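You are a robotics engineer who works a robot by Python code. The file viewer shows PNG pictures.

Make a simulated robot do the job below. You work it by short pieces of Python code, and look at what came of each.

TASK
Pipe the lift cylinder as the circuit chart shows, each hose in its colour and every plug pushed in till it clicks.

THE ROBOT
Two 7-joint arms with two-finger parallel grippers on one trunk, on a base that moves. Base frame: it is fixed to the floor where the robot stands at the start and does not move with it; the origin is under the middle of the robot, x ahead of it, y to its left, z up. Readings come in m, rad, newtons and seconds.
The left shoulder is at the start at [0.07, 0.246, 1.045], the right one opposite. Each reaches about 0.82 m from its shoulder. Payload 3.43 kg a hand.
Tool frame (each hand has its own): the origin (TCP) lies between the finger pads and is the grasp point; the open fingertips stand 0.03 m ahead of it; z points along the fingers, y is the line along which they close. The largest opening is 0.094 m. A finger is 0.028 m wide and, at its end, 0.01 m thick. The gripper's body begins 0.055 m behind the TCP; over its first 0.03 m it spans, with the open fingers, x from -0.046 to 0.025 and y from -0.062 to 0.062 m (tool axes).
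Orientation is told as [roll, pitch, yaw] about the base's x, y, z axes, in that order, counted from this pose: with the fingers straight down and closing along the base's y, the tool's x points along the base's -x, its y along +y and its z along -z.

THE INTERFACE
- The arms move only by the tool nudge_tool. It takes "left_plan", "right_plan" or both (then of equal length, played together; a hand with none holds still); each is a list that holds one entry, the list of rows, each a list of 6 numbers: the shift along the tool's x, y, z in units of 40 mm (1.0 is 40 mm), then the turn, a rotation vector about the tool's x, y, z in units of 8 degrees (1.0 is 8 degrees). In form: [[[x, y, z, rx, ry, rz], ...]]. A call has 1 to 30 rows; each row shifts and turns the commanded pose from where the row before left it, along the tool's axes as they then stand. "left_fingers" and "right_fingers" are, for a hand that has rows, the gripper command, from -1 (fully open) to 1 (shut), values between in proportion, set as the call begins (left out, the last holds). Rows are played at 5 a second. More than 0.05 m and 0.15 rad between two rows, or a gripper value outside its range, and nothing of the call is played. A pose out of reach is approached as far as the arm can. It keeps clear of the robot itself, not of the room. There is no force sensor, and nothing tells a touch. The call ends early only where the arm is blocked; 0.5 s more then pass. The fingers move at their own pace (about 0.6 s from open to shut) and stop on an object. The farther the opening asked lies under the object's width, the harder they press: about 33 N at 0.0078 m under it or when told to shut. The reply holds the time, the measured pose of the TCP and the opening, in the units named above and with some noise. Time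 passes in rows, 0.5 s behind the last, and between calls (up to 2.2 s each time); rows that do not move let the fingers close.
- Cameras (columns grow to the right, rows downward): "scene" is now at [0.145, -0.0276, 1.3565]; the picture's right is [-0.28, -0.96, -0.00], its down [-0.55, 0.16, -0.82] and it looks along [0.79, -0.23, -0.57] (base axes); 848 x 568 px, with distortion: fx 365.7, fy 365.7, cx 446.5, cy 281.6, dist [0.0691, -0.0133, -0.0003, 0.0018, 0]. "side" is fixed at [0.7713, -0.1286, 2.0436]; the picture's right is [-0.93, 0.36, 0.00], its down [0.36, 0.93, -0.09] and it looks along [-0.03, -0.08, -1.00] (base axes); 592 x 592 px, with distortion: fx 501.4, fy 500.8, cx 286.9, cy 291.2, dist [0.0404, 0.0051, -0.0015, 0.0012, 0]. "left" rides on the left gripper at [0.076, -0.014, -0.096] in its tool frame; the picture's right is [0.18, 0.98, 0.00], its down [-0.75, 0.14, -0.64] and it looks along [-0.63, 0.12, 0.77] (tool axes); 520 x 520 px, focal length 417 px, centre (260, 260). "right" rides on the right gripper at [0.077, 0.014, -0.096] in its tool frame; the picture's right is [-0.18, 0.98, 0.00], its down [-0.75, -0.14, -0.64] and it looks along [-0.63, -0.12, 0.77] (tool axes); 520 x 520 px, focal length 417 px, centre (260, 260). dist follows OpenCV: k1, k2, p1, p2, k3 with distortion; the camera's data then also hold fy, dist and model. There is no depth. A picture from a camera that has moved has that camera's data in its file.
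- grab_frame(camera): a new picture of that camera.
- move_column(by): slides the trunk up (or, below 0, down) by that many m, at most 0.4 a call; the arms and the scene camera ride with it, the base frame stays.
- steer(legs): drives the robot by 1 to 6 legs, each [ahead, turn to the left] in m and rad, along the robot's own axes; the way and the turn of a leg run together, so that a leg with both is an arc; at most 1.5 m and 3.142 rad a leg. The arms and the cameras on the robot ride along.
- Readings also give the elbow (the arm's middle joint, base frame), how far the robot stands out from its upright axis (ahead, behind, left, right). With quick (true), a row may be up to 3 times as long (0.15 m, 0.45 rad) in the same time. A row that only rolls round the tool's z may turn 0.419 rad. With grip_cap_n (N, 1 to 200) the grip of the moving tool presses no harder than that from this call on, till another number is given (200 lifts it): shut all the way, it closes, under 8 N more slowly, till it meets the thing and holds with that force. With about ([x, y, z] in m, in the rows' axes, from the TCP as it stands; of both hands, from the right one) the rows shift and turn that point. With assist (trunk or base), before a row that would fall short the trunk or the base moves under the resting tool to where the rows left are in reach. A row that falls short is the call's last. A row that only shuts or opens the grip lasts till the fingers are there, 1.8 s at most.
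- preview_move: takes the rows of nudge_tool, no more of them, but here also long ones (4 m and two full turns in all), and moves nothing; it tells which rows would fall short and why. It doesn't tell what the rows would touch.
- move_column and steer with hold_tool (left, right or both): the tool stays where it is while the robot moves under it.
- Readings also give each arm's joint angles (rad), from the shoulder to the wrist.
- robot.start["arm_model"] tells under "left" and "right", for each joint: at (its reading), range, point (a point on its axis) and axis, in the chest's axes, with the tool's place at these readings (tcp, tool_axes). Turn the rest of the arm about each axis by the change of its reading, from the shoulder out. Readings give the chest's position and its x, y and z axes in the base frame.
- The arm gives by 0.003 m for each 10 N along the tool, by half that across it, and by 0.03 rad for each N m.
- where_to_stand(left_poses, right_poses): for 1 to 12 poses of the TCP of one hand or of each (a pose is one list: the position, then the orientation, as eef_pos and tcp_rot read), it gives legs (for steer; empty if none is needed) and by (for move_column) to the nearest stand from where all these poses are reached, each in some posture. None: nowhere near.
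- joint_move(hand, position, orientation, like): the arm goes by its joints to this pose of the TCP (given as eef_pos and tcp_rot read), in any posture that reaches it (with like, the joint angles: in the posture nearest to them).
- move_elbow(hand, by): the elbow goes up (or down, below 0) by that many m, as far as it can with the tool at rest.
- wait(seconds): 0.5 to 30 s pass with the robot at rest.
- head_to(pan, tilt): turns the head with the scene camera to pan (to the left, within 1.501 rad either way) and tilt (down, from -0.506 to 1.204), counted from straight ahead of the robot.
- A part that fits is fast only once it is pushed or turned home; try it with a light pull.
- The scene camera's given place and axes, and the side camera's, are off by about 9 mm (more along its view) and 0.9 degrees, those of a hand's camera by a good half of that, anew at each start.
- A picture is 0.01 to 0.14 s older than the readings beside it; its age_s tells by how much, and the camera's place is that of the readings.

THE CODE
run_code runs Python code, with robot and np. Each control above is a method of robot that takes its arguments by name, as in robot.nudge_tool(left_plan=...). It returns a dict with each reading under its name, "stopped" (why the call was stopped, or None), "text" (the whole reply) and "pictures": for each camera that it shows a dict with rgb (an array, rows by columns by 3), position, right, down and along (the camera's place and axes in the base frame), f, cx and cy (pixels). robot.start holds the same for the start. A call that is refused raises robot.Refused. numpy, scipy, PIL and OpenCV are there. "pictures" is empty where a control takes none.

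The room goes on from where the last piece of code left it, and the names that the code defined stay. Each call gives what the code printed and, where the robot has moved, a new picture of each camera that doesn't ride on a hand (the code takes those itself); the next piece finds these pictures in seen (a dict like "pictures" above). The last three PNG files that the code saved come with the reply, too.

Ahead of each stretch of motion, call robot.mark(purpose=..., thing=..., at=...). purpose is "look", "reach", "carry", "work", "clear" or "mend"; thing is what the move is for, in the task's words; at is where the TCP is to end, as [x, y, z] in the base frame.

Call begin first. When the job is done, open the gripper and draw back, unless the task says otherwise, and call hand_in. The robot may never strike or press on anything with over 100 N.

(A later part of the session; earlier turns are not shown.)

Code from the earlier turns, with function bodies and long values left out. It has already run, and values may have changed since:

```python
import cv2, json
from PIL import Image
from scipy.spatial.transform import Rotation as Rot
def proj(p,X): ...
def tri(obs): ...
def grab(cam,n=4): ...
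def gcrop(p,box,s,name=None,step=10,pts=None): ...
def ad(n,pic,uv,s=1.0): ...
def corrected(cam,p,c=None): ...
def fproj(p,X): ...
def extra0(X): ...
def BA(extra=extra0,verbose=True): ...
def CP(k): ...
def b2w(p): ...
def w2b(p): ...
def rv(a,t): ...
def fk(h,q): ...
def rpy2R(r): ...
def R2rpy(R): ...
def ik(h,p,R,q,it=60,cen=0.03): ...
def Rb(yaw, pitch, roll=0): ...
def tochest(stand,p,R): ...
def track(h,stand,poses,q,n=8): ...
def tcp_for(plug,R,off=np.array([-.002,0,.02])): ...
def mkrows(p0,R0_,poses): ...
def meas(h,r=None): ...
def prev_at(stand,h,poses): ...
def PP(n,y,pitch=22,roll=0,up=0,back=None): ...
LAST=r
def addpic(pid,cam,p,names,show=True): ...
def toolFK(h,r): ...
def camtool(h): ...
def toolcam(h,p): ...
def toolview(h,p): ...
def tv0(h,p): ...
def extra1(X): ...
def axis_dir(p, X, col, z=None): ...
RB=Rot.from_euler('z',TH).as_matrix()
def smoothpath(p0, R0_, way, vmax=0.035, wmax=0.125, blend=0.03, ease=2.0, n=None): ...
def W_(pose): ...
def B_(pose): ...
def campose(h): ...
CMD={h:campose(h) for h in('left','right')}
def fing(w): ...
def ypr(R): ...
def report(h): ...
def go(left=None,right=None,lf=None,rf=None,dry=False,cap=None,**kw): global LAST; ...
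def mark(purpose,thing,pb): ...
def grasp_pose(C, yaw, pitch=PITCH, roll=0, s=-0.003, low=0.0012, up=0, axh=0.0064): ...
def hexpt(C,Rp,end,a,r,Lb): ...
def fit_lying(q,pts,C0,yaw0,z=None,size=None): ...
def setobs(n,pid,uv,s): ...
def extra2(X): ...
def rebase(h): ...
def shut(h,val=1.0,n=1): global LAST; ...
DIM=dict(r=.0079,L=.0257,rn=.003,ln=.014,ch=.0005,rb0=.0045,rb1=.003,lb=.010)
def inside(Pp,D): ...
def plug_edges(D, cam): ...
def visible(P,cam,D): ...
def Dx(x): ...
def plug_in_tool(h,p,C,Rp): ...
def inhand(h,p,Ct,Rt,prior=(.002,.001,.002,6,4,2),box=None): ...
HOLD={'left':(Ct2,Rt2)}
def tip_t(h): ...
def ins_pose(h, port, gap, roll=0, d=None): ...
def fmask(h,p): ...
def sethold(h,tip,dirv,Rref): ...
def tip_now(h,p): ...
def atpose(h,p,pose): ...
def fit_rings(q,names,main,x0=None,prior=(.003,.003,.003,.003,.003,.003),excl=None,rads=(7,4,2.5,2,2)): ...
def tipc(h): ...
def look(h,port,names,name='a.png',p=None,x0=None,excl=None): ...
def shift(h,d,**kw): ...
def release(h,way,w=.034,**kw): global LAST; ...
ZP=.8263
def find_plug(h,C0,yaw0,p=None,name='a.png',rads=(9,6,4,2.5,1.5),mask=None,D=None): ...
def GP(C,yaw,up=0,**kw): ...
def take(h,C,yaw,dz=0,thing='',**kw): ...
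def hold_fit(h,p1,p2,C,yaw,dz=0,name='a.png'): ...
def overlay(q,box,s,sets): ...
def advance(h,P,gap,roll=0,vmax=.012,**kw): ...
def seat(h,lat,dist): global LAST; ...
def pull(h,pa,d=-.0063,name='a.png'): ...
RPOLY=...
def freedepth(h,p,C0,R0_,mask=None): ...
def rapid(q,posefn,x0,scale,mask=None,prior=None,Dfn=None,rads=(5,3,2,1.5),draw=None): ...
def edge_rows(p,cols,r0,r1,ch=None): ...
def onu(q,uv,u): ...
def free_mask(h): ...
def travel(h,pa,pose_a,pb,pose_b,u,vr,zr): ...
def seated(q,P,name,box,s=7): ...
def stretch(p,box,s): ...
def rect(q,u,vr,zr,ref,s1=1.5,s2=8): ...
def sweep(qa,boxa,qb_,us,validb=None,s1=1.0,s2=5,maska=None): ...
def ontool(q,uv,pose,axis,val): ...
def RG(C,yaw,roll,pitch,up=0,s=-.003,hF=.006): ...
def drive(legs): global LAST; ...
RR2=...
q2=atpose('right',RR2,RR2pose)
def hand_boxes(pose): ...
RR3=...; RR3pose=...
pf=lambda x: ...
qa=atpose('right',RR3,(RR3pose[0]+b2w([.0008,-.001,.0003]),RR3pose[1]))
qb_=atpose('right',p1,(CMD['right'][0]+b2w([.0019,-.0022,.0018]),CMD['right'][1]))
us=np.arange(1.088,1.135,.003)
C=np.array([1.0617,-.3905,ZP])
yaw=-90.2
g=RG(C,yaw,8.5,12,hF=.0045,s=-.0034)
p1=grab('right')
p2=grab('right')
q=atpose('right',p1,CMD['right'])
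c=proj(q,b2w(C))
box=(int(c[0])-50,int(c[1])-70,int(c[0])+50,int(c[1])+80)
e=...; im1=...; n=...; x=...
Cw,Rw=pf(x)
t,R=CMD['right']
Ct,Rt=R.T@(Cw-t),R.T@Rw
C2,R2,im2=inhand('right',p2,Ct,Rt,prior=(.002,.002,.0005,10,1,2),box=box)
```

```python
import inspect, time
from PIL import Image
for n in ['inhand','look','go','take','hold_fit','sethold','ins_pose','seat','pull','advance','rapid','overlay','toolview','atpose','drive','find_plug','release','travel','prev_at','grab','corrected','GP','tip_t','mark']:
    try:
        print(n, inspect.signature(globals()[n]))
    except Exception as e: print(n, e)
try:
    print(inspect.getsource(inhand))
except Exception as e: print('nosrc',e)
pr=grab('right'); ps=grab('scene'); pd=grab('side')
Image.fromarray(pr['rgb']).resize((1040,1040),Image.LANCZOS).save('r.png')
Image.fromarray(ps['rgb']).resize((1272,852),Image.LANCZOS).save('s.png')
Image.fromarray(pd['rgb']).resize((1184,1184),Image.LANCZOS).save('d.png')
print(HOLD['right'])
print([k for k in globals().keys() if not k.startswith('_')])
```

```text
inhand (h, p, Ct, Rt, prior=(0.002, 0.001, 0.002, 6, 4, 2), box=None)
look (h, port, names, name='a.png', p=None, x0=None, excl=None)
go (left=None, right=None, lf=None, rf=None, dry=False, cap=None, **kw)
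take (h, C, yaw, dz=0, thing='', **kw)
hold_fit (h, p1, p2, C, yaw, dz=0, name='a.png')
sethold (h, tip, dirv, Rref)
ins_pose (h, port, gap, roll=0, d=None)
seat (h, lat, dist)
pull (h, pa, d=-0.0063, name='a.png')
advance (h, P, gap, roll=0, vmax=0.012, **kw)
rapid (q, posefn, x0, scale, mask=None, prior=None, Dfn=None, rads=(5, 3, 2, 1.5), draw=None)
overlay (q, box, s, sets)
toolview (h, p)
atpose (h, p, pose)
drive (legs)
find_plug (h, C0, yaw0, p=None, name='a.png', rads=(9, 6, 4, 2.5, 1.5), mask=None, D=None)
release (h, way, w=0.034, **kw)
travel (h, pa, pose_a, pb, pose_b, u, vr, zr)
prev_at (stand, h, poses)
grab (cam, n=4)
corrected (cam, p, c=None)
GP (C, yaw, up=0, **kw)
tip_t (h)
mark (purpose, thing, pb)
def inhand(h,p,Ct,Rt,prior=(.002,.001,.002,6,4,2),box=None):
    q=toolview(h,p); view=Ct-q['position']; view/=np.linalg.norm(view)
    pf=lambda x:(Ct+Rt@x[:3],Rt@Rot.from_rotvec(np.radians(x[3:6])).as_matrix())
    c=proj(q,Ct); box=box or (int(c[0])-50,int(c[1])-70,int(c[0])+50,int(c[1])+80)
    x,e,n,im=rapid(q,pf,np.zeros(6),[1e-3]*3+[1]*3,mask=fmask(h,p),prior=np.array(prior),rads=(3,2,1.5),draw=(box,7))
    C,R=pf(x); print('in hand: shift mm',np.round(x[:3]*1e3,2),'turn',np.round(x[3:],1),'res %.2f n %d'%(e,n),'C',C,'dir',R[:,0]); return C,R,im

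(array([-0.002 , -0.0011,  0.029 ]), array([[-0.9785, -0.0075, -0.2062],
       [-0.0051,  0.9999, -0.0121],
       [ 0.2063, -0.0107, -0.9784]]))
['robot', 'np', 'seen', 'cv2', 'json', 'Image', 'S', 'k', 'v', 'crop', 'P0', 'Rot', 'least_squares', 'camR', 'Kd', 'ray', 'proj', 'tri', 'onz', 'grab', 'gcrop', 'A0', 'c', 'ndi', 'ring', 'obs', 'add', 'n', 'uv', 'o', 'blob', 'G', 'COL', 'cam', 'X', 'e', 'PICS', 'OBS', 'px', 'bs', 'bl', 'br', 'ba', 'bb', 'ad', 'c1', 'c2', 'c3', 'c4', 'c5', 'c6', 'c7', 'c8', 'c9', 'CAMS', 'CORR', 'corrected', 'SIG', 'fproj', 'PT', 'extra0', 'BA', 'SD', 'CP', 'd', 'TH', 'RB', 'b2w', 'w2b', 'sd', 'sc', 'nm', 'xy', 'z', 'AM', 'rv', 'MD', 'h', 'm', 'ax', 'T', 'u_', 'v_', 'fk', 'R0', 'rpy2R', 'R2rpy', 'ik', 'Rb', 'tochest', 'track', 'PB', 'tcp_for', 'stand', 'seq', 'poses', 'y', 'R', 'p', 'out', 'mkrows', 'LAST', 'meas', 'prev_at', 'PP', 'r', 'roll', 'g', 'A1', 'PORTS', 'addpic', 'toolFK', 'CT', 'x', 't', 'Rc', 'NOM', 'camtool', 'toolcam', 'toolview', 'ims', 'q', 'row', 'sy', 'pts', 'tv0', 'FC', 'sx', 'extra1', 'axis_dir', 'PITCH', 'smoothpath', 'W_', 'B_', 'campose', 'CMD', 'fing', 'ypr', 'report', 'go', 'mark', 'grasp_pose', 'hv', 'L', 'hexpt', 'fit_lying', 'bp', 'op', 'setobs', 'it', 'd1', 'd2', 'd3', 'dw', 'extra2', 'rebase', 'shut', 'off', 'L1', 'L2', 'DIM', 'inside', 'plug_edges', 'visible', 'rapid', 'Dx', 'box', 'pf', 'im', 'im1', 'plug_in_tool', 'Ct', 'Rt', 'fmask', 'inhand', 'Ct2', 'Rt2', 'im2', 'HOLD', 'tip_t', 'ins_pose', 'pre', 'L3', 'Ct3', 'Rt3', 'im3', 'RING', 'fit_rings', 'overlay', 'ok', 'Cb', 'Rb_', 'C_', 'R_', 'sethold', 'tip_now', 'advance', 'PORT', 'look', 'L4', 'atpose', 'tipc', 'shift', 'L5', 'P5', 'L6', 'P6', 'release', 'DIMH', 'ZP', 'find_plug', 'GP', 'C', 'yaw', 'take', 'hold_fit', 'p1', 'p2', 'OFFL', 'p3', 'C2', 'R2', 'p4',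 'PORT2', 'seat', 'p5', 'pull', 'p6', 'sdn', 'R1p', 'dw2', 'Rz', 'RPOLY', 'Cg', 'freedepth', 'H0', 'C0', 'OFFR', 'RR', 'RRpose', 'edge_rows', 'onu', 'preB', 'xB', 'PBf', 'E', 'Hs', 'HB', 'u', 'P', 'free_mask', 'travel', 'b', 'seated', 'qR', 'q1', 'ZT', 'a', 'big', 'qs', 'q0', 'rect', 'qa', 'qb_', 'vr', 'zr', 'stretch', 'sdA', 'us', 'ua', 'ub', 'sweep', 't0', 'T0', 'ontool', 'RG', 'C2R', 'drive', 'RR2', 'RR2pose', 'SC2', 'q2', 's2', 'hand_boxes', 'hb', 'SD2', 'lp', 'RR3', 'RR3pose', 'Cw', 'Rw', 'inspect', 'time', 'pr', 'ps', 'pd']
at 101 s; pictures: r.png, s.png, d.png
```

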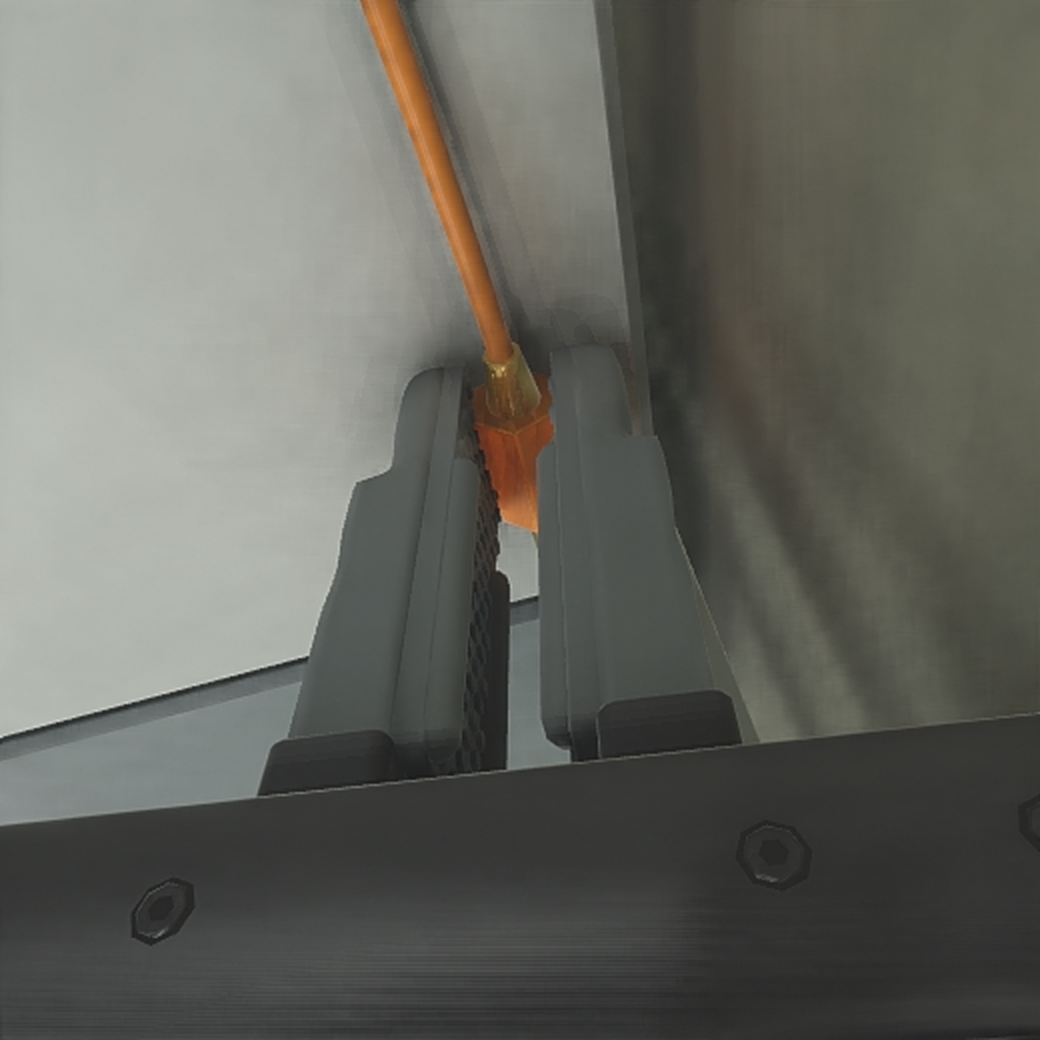

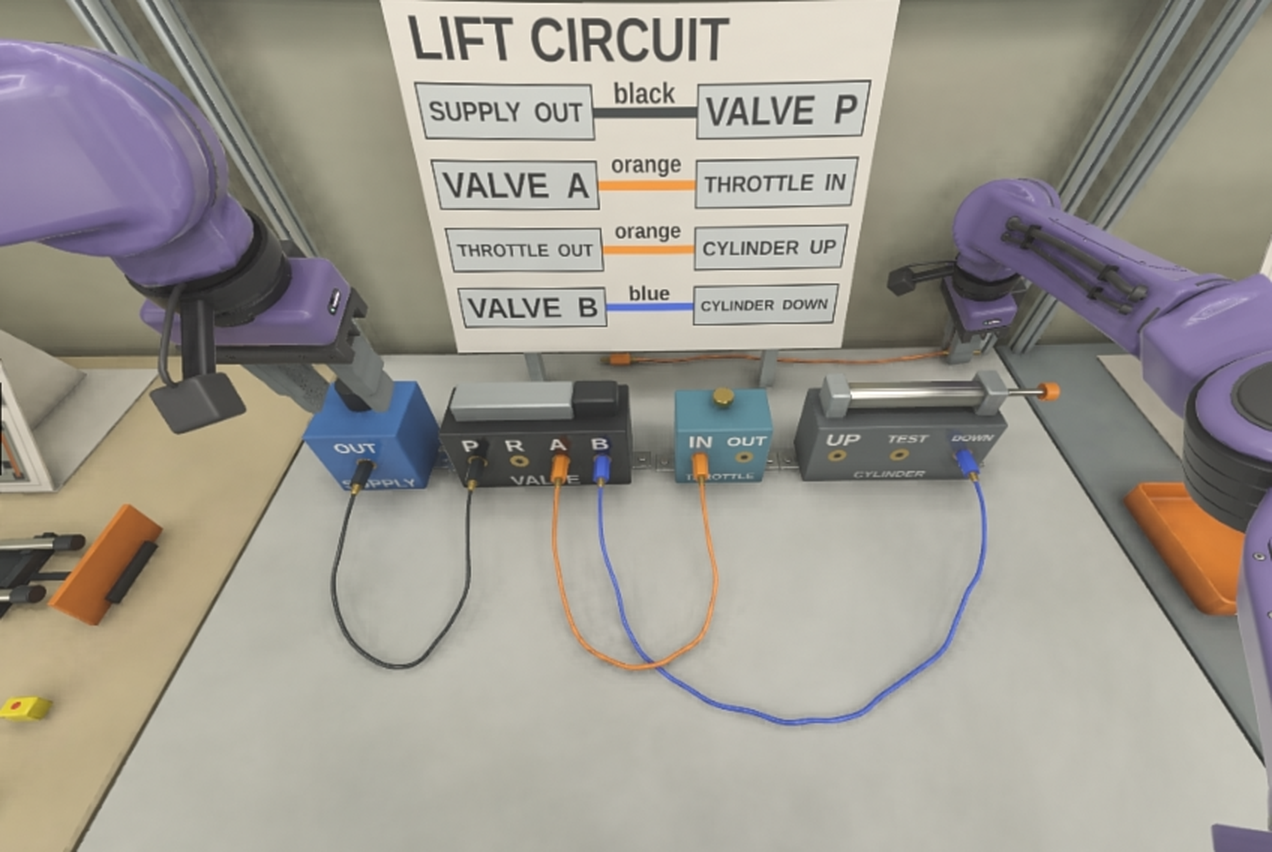

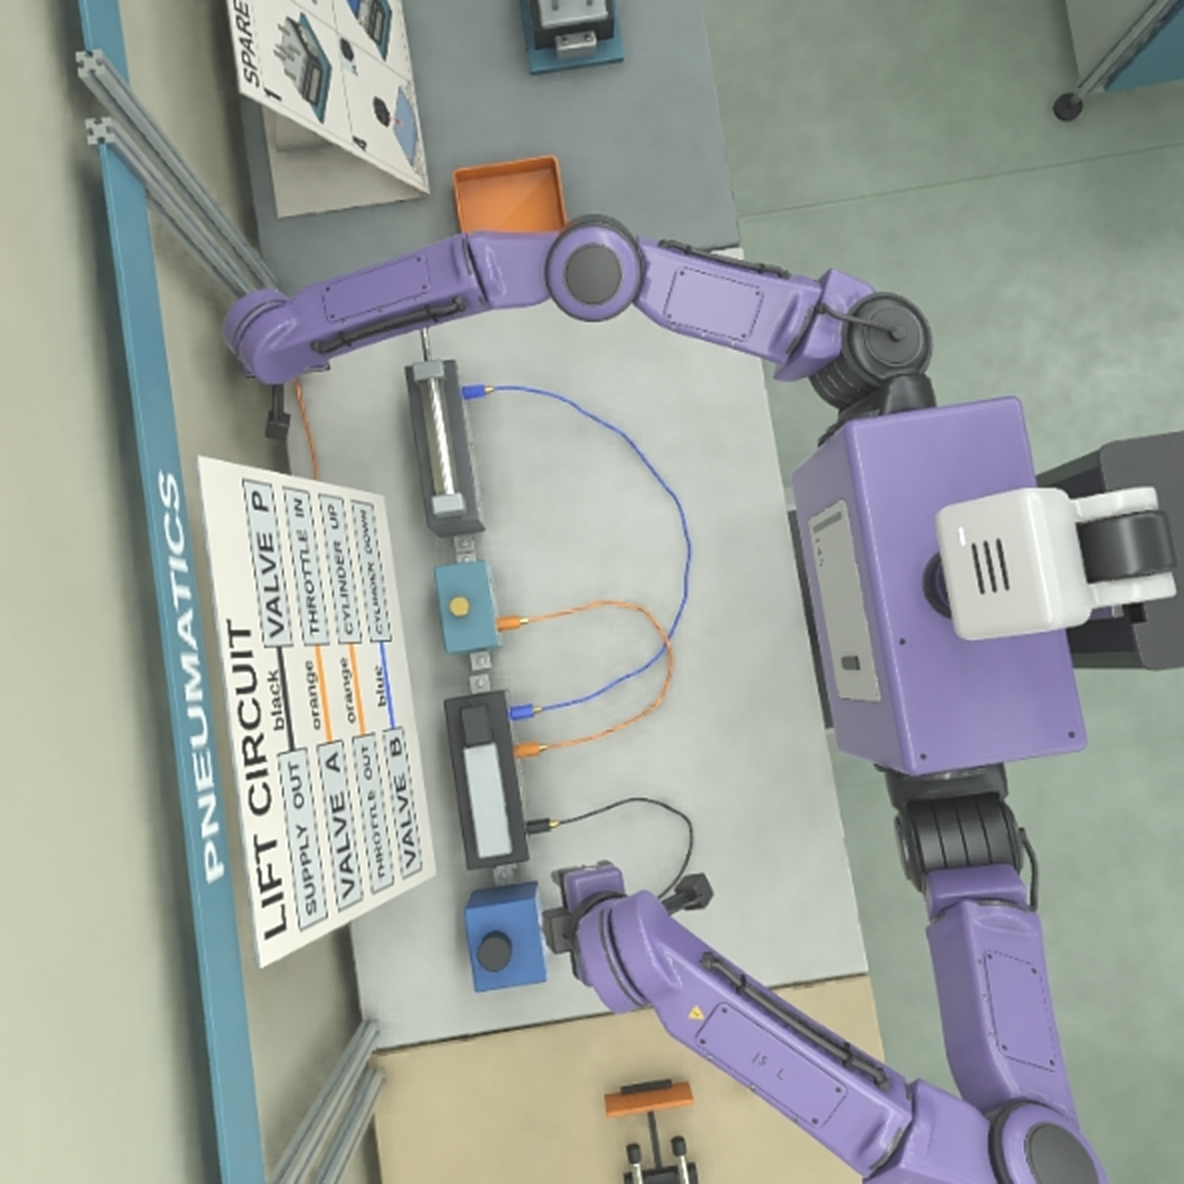

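```python
RPOLY0=RPOLY.copy()
RPOLY=np.array([(232,60),(234,185),(239,213),(243,232),(250,255),(252,290),(252,350),(267.5,350),(267.5,228),(274,215),(274,185),(274,60)],np.float32)
print(Ct,Rt)
d=np.array([-0.978,0,0.208]); d/=np.linalg.norm(d); y=np.array([0,1.,0]); Rz0=np.c_[d,y,np.cross(d,y)]@Rot.from_euler('x',30,degrees=True).as_matrix()
qv=toolview('right',pr)
ims=[];sols=[]
for C0_ in([-.003,0,.028],[-.0025,0,.0293],[-.003,0,.027]):
    C0_=np.array(C0_)
    C,R,im=inhand('right',pr,C0_,Rz0,prior=(.003,.001,.003,4,3,1),box=(215,160,305,290)); ims.append(im); sols.append((C,R))
    print('tip',C+R[:,0]*(DIM['L']/2+DIM['ln']))
Image.fromarray(np.hstack(ims)).save('a.png')
Image.fromarray(gcrop(pr,(215,160,305,290),9,step=10)).save('b.png')
```

```text
[-0.0025 -0.0014  0.0293] [[-0.9782  0.0306 -0.2056]
 [-0.0001  0.989   0.1478]
 [ 0.2079  0.1446 -0.9674]]
in hand: shift mm [0.62 0.03 0.74] turn [ 0.5 -1.5  0.6] res 0.41 n 42 C [-0.0037 -0.0003  0.0275] dir [-0.9836 -0.0047  0.1804]
tip [-0.0298 -0.0005  0.0323]
in hand: shift mm [-1.18  0.01  0.86] turn [ 1.   2.2 -0.3] res 0.19 n 21 C [-0.0015 -0.0004  0.0283] dir [-0.9697  0.0147  0.244 ]
tip [-0.0272 -0.      0.0348]
in hand: shift mm [ 0.49 -0.29  0.14] turn [ 0.3 -1.5  0.6] res 0.35 n 40 C [-0.0035 -0.0003  0.0271] dir [-0.9834 -0.0039  0.1814]
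tip [-0.0295 -0.0004  0.0319]
at 101 s; pictures: a.png, b.png
```

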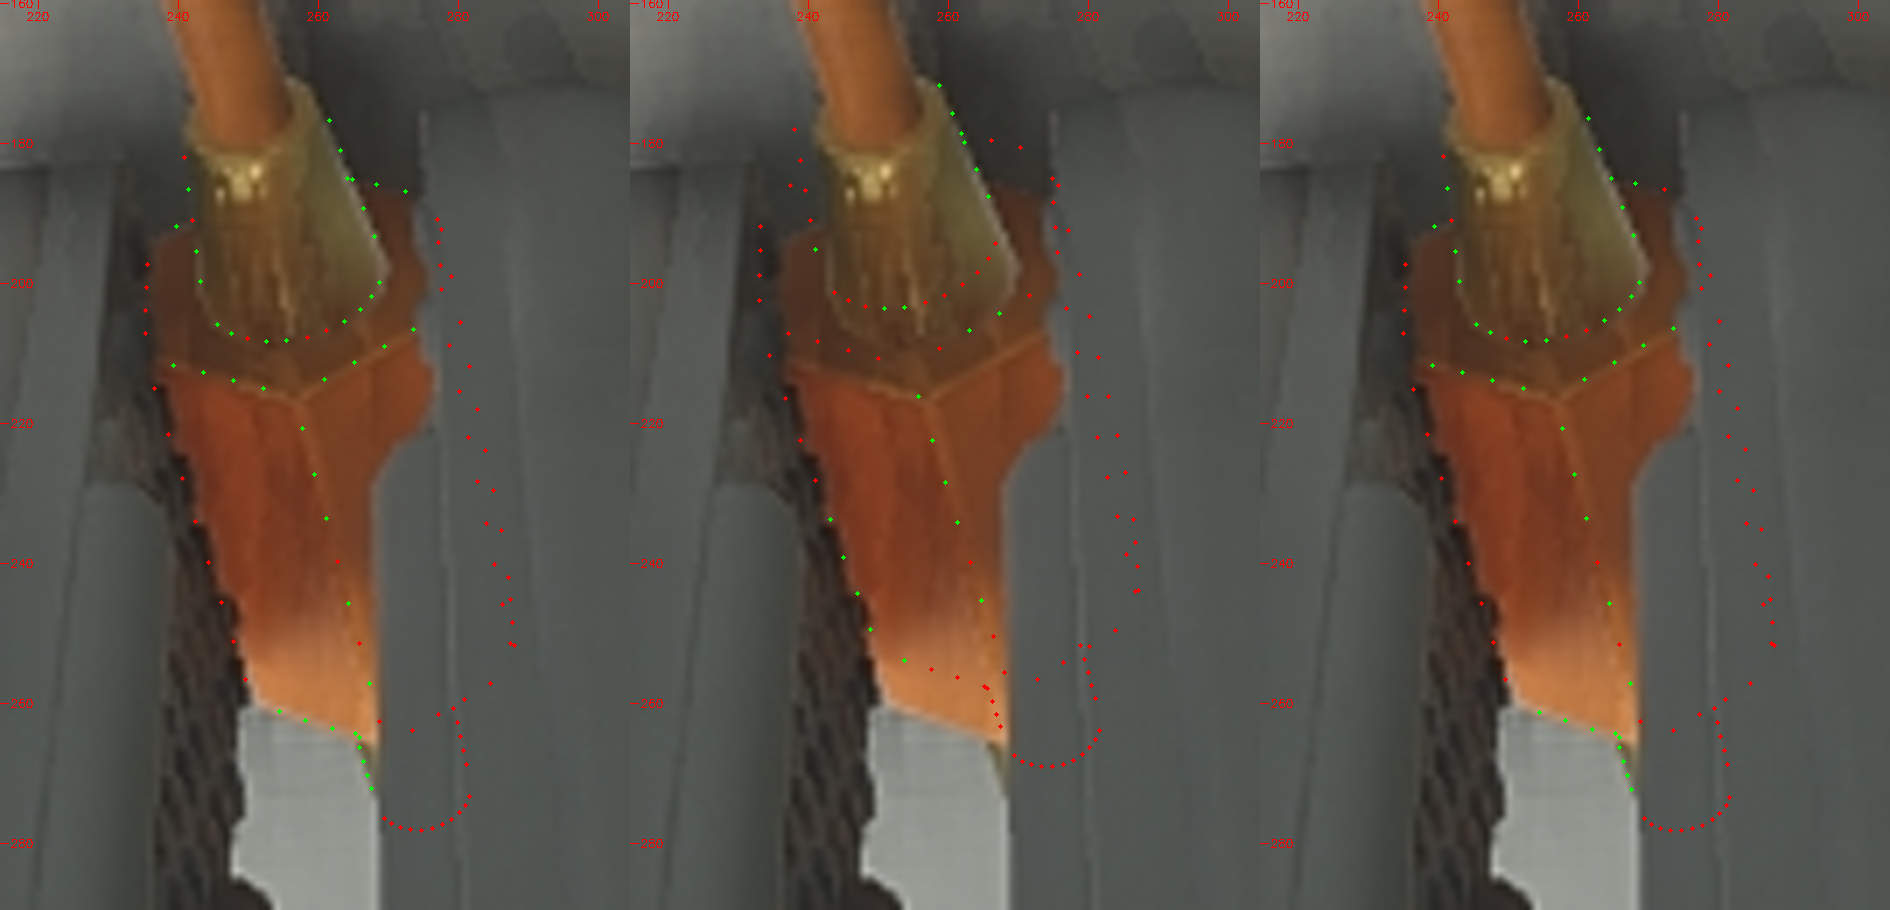

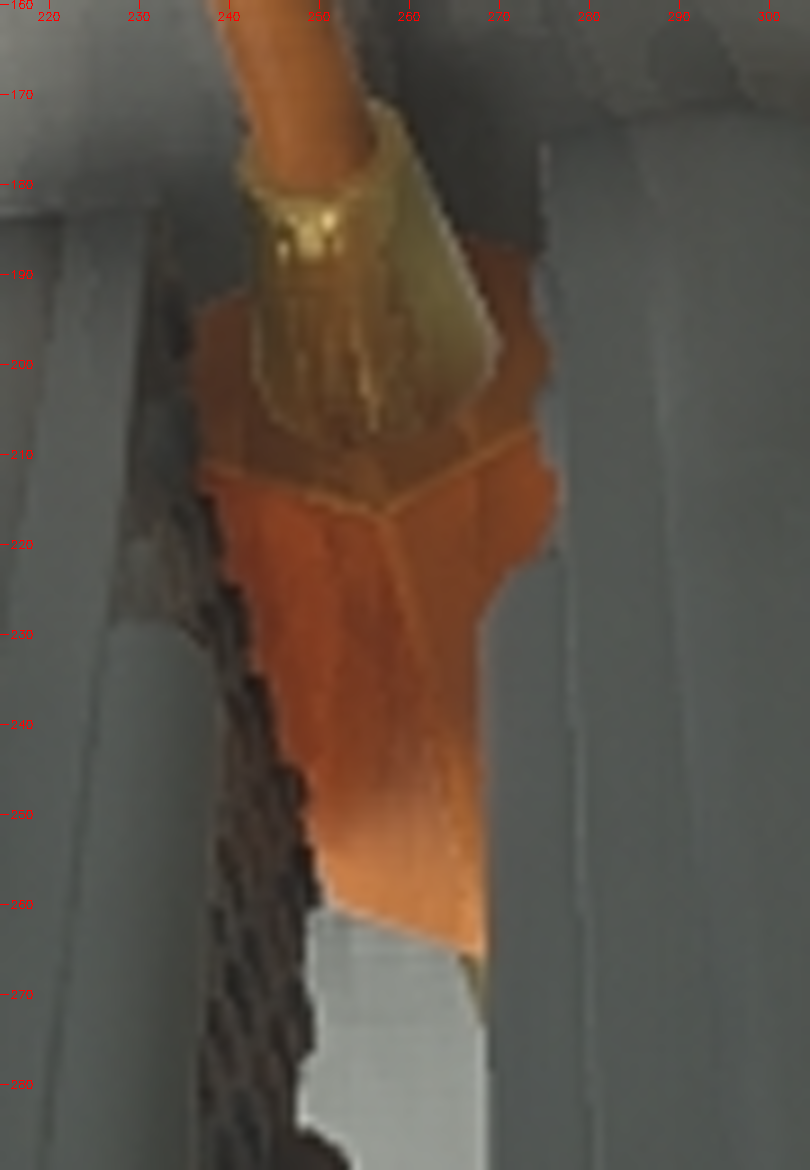

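```python
HOLD['right']=sols[0]; HOLD_bench=sols[0]
way=[(np.array([1.035,-0.381,0.90]),Rb(-90,12,10)),(np.array([1.00,-0.41,0.97]),Rb(-90,14,12)),(np.array([0.94,-0.47,1.11]),Rb(-80,25,12)),(np.array([0.87,-0.49,1.25]),Rb(-60,35,5))]
mark('carry','second orange hose',way[-1][0])
ok=go(right=way,vmax=.028)
pr2=grab('right'); Image.fromarray(pr2['rgb']).resize((1040,1040),Image.LANCZOS).save('r.png')
```

```text
rows 19 t 105.5 chest [ 0.3619 -0.0608  1.0439]
right cmd [ 0.87 -0.49  1.25] [-60.  35.   5.] | eef-cmd [ 1.2  0.  -0.6] cam-cmd [ 1.3  0.5 -0.3] [-60.03  34.97   5.06] fk-cmd [ 0.8  1.  -3. ] w 0.0127 q [ 2.72  0.92  0.97  1.24 -0.83 -2.28  1.92]
at 106 s; pictures: scene, side, r.png
```

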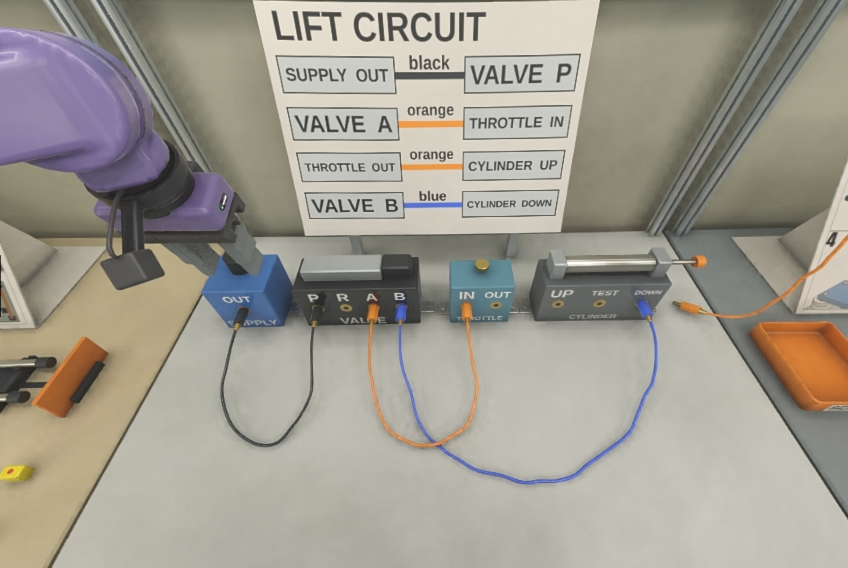

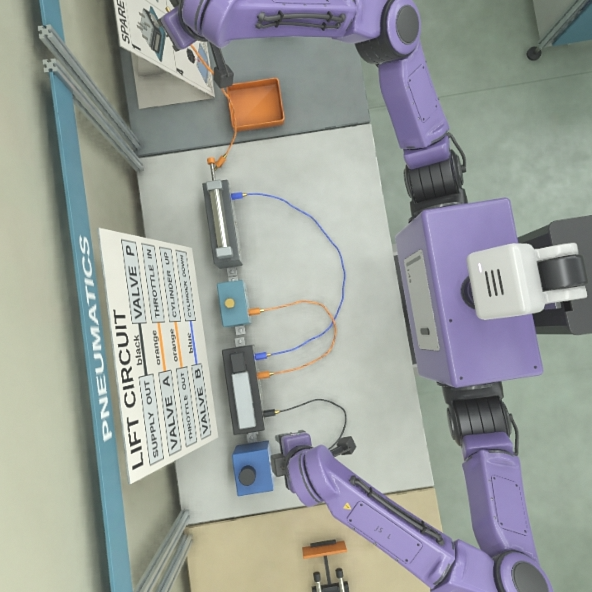

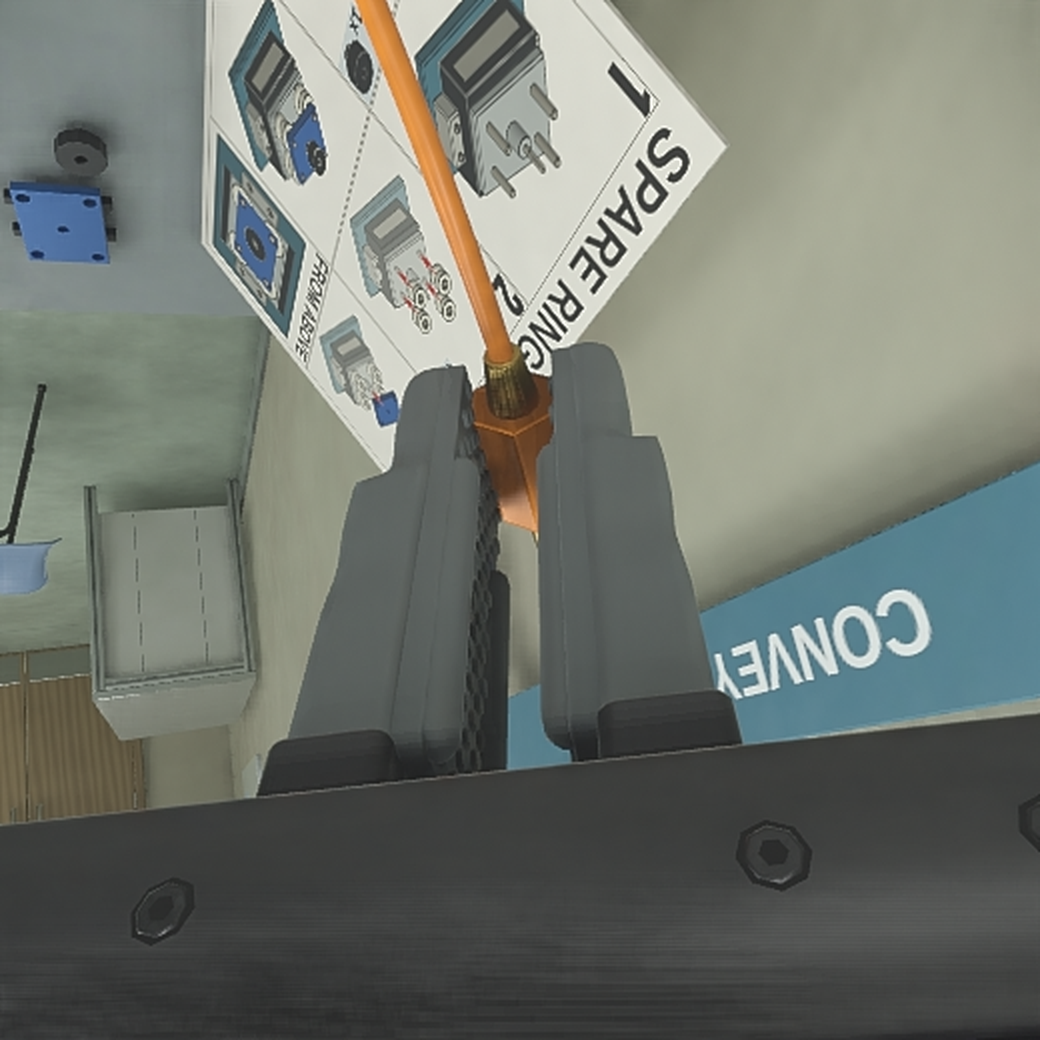

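```python
ps=grab('scene'); pd=grab('side')
Image.fromarray(gcrop(ps,(620,220,848,400),5,step=20)).save('a.png')
Image.fromarray(gcrop(pd,(170,20,300,220),6,step=20)).save('b.png')
```

```text
at 106 s; pictures: a.png, b.png
```

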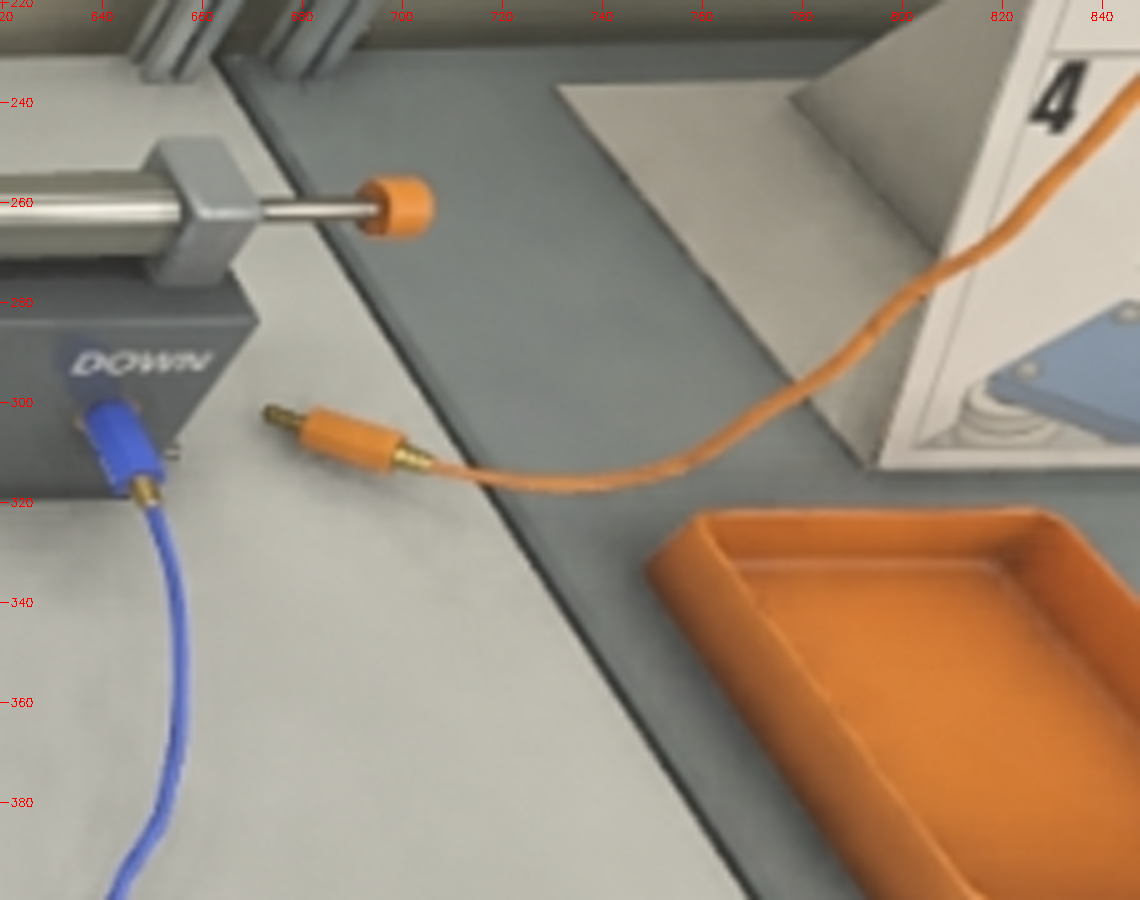

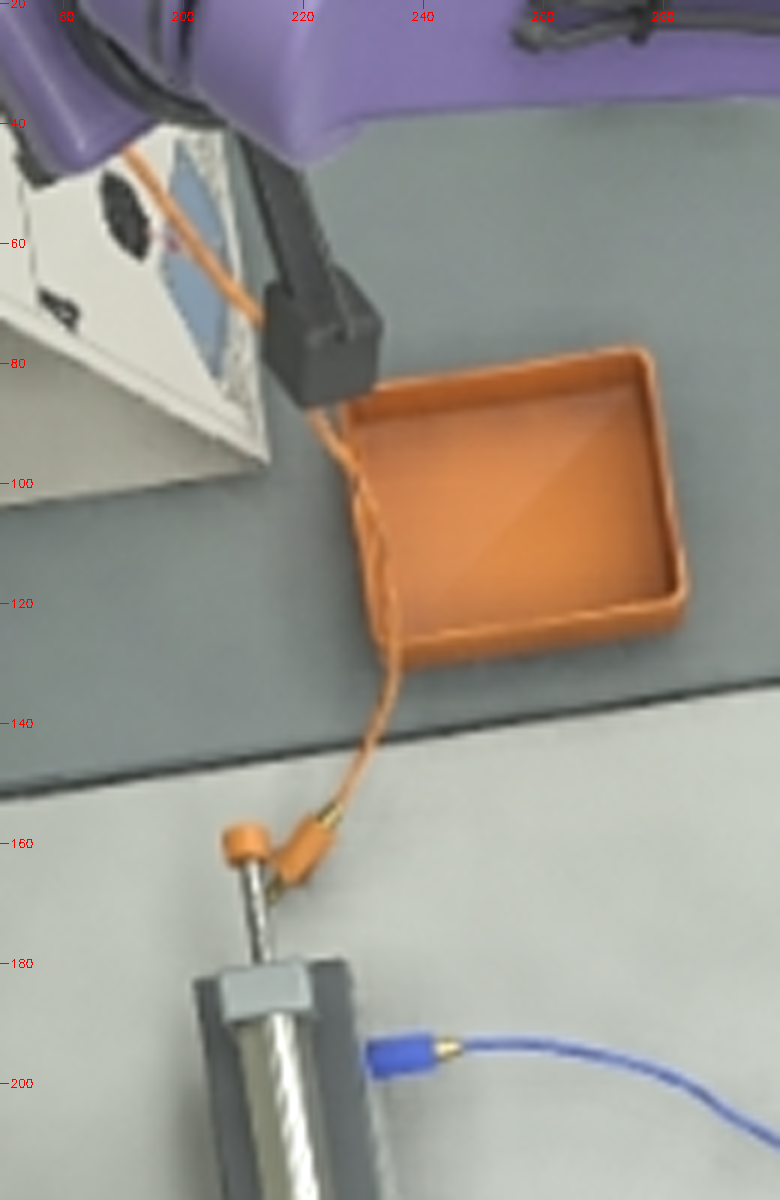

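```python
qs=corrected('scene',ps); qd=corrected('side',pd)
for nm,a,b in[('tail',(690,307.5),(220,161.5)),('tip',(673.5,302),(214.5,169)),('barb',(705.5,312),(226,154)),('rod',(699,261),(210.5,160)),('blue',(644,308),(236,195.5))]:
    X,e=tri([(qs,a),(qd,b)]); print(nm,np.round(w2b(X),4),np.round(e,4))
sideline=np.array([(226,154),(231,145),(235,134),(235.5,122),(233,108),(228,97),(222,88),(213,73),(205,64),(192,46)],float)
t=np.linspace(0,len(sideline)-1,300); SL=np.c_[np.interp(t,range(len(sideline)),sideline[:,0]),np.interp(t,range(len(sideline)),sideline[:,1])]
for a in[(720,315.5),(740,316),(760,310),(780,298),(800,280),(820,265),(840,242)]:
    b=min(SL,key=lambda b:tri([(qs,a),(qd,b)])[1][0]); X,e=tri([(qs,a),(qd,b)]); print(a,np.round(w2b(X),3),np.round(e[0],4))
print(LAST['text'])
```

```text
tail [ 0.8747 -0.4054  0.831 ] [0.0001 0.0001]
tip [ 0.892  -0.3904  0.8238] [0.0009 0.0009]
barb [ 0.857  -0.4173  0.8417] [0.0006 0.0006]
rod [ 0.888  -0.3753  0.9308] [0.0001 0.0001]
blue [ 0.8463 -0.3034  0.8699] [0.0001 0.0001]
(720, 315.5) [ 0.845 -0.43   0.848] 0.0001
(740, 316) [ 0.832 -0.443  0.865] 0.0001
(760, 310) [ 0.824 -0.451  0.891] 0.0001
(780, 298) [ 0.82  -0.454  0.925] 0.0
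(800, 280) [ 0.818 -0.451  0.965] 0.0001
(820, 265) [ 0.817 -0.453  0.994] 0.0
(840, 242) [ 0.818 -0.447  1.031] 0.0
time: 105.5
left_eef_pos: [0.852, 0.0897, 1.0387]
left_tcp_rot: [0.002, -0.24, -0.218]
left_width: 0.0407
left_joint angles: [2.939, 0.871, 0.562, 2.056, -0.55, -1.55, 1.21]
left_elbow: [0.5932, 0.3552, 1.2346]
right_eef_pos: [0.7468, -0.6643, 1.2494]
right_tcp_rot: [0.106, -0.609, -1.324]
right_width: 0.0127
right_joint angles: [2.719, 0.923, 0.97, 1.244, -0.831, -2.283, 1.923]
right_elbow: [0.4223, -0.5486, 1.2165]
right joints allow a turn about the tool's z of: [1.222, -5.236]
trunk travel left (down, up): [-0.625, 0.215]
robot x, y, heading: [0.3622, -0.0627, -0.216]
stands out: [0.537, 0.272, 0.538, 0.537]
chest position: [0.3619, -0.0608, 1.0439]
chest axes: [[0.9763, -0.2165, -0.0001], [0.2165, 0.9763, -0.0002], [0.0002, 0.0002, 1.0]]
head pan, tilt: [-0.002, 0.848]
at 106 s; pictures: none, as the robot has not moved
```

```python
mark('carry','second orange hose',np.array([0.695,-0.49,1.25]))
drive([[-.175,0]])
```

```text
time: 108.4
left_eef_pos: [0.6764, 0.1277, 1.0406]
left_tcp_rot: [0.002, -0.242, -0.22]
left_width: 0.0407
left_joint angles: [2.939, 0.871, 0.562, 2.054, -0.55, -1.55, 1.21]
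left_elbow: [0.4172, 0.3924, 1.2355]
right_eef_pos: [0.5703, -0.6255, 1.2486]
right_tcp_rot: [0.11, -0.609, -1.327]
right_width: 0.0127
right_joint angles: [2.719, 0.925, 0.97, 1.244, -0.833, -2.283, 1.923]
right_elbow: [0.2481, -0.5117, 1.2157]
trunk travel left (down, up): [-0.626, 0.214]
robot x, y, heading: [0.1899, -0.0252, -0.216]
stands out: [0.535, 0.272, 0.538, 0.537]
chest position: [0.1872, -0.0214, 1.0449]
chest axes: [[0.9761, -0.2173, 0.0015], [0.2173, 0.9761, 0.0001], [-0.0014, 0.0003, 1.0]]
head pan, tilt: [-0.002, 0.848]
left cmd [0.634  0.2691 1.04  ] [-0.25 13.88  0.08] | eef-cmd [-0.3 -0.3  0.6] cam-cmd [ 0.1 -0.2 -0.8] [-0.3  13.84  0.09] fk-cmd [0.1 0.6 0.2] w 0.0407 q [ 2.94  0.87  0.56  2.05 -0.55 -1.55  1.21]
right cmd [ 0.6911 -0.4895  1.249 ] [-60.17  35.07   5.06] | eef-cmd [-0.6 -0.1 -0.4] cam-cmd [ 0.9 -0.2  1. ] [-60.21  35.05   4.98] fk-cmd [-0.3  0.3 -0.6] w 0.0127 q [ 2.72  0.92  0.97  1.24 -0.83 -2.28  1.92]
at 109 s; pictures: scene, side
```

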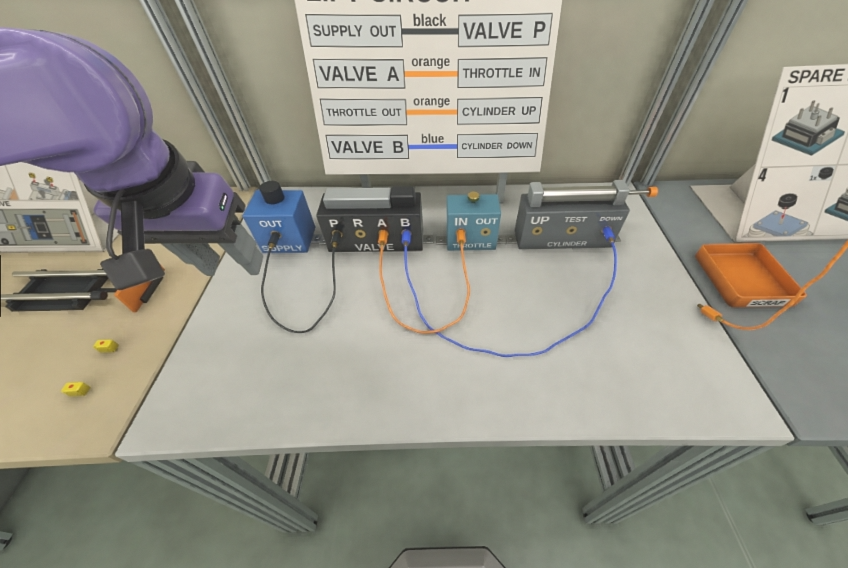

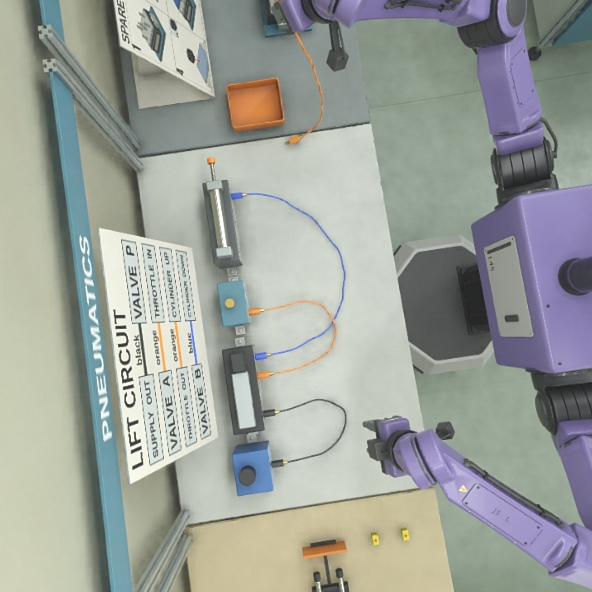

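```python
C,R,im=inhand('right',pr2,*HOLD['right'],prior=(.003,.001,.003,4,3,1),box=(215,160,305,290)); print('tip',C+R[:,0]*(DIM['L']/2+DIM['ln']))
Image.fromarray(im).save('b.png')
pre=ins_pose('right','OUT',.018); print(pre[0],ypr(pre[1]))
way=[(np.array([0.71,-0.31,1.14]),Rb(-35,28,3)),(np.array([0.75,-0.15,1.00]),Rb(-12,16,0)),(pre[0]+[-.022,-.006,.014],pre[1]),pre]
mark('carry','second orange hose plug to THROTTLE OUT',pre[0])
if go(right=way):
    p3=grab('right')
    C3,R3,im3=inhand('right',p3,*HOLD['right'],prior=(.003,.001,.003,4,3,1),box=(215,160,305,290)); print('tip',C3+R3[:,0]*(DIM['L']/2+DIM['ln']))
    Image.fromarray(np.hstack([im,im3])).save('b.png')
    EX=lambda uv:((uv[:,0]<268)|(uv[:,0]>350))&(uv[:,1]>235)
    p3,PORT=look('right','OUT',['OUT','UP'],p=p3,excl=EX)
```

```text
in hand: shift mm [ 0.43 -0.09 -0.34] turn [ 1.1  1.4 -0.4] res 0.13 n 43 C [-0.0041 -0.0003  0.0279] dir [-0.979  0.002  0.204]
tip [-0.03   -0.0002  0.0333]
[ 0.8059 -0.0719  0.8948] [ 0.27 10.4   0.01]
rows 19 t 113.7 chest [ 0.1891 -0.0215  1.0477]
right cmd [ 0.8059 -0.0719  0.8948] [ 0.27 10.4   0.01] | eef-cmd [0.7 2.8 1.8] cam-cmd [0.6 1.8 2.2] [ 0.09 10.35  0.1 ] fk-cmd [0.8 3.  2.1] w 0.0127 q [ 1.88  0.34  1.21  1.26 -0.9  -1.55  1.32]
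in hand: shift mm [ 0.87 -0.67 -0.68] turn [-0.6  1.1 -1.2] res 0.12 n 48 C [-0.0044 -0.0006  0.0286] dir [-0.9783 -0.0135  0.2069]
tip [-0.0303 -0.0009  0.034 ]
rings ['OUT', 'UP'] offset mm/mrad [-0.61 -1.53 -0.27 -1.44 -0.11  2.39] +- [0.44 0.12 0.3 ] res 0.13 n [32 90]
port [ 0.8584 -0.0738  0.8681] tip-port mm [-17.39   1.53   0.27] dir [ 1. -0.  0.]
at 114 s; pictures: scene, side, b.png, a.png
```

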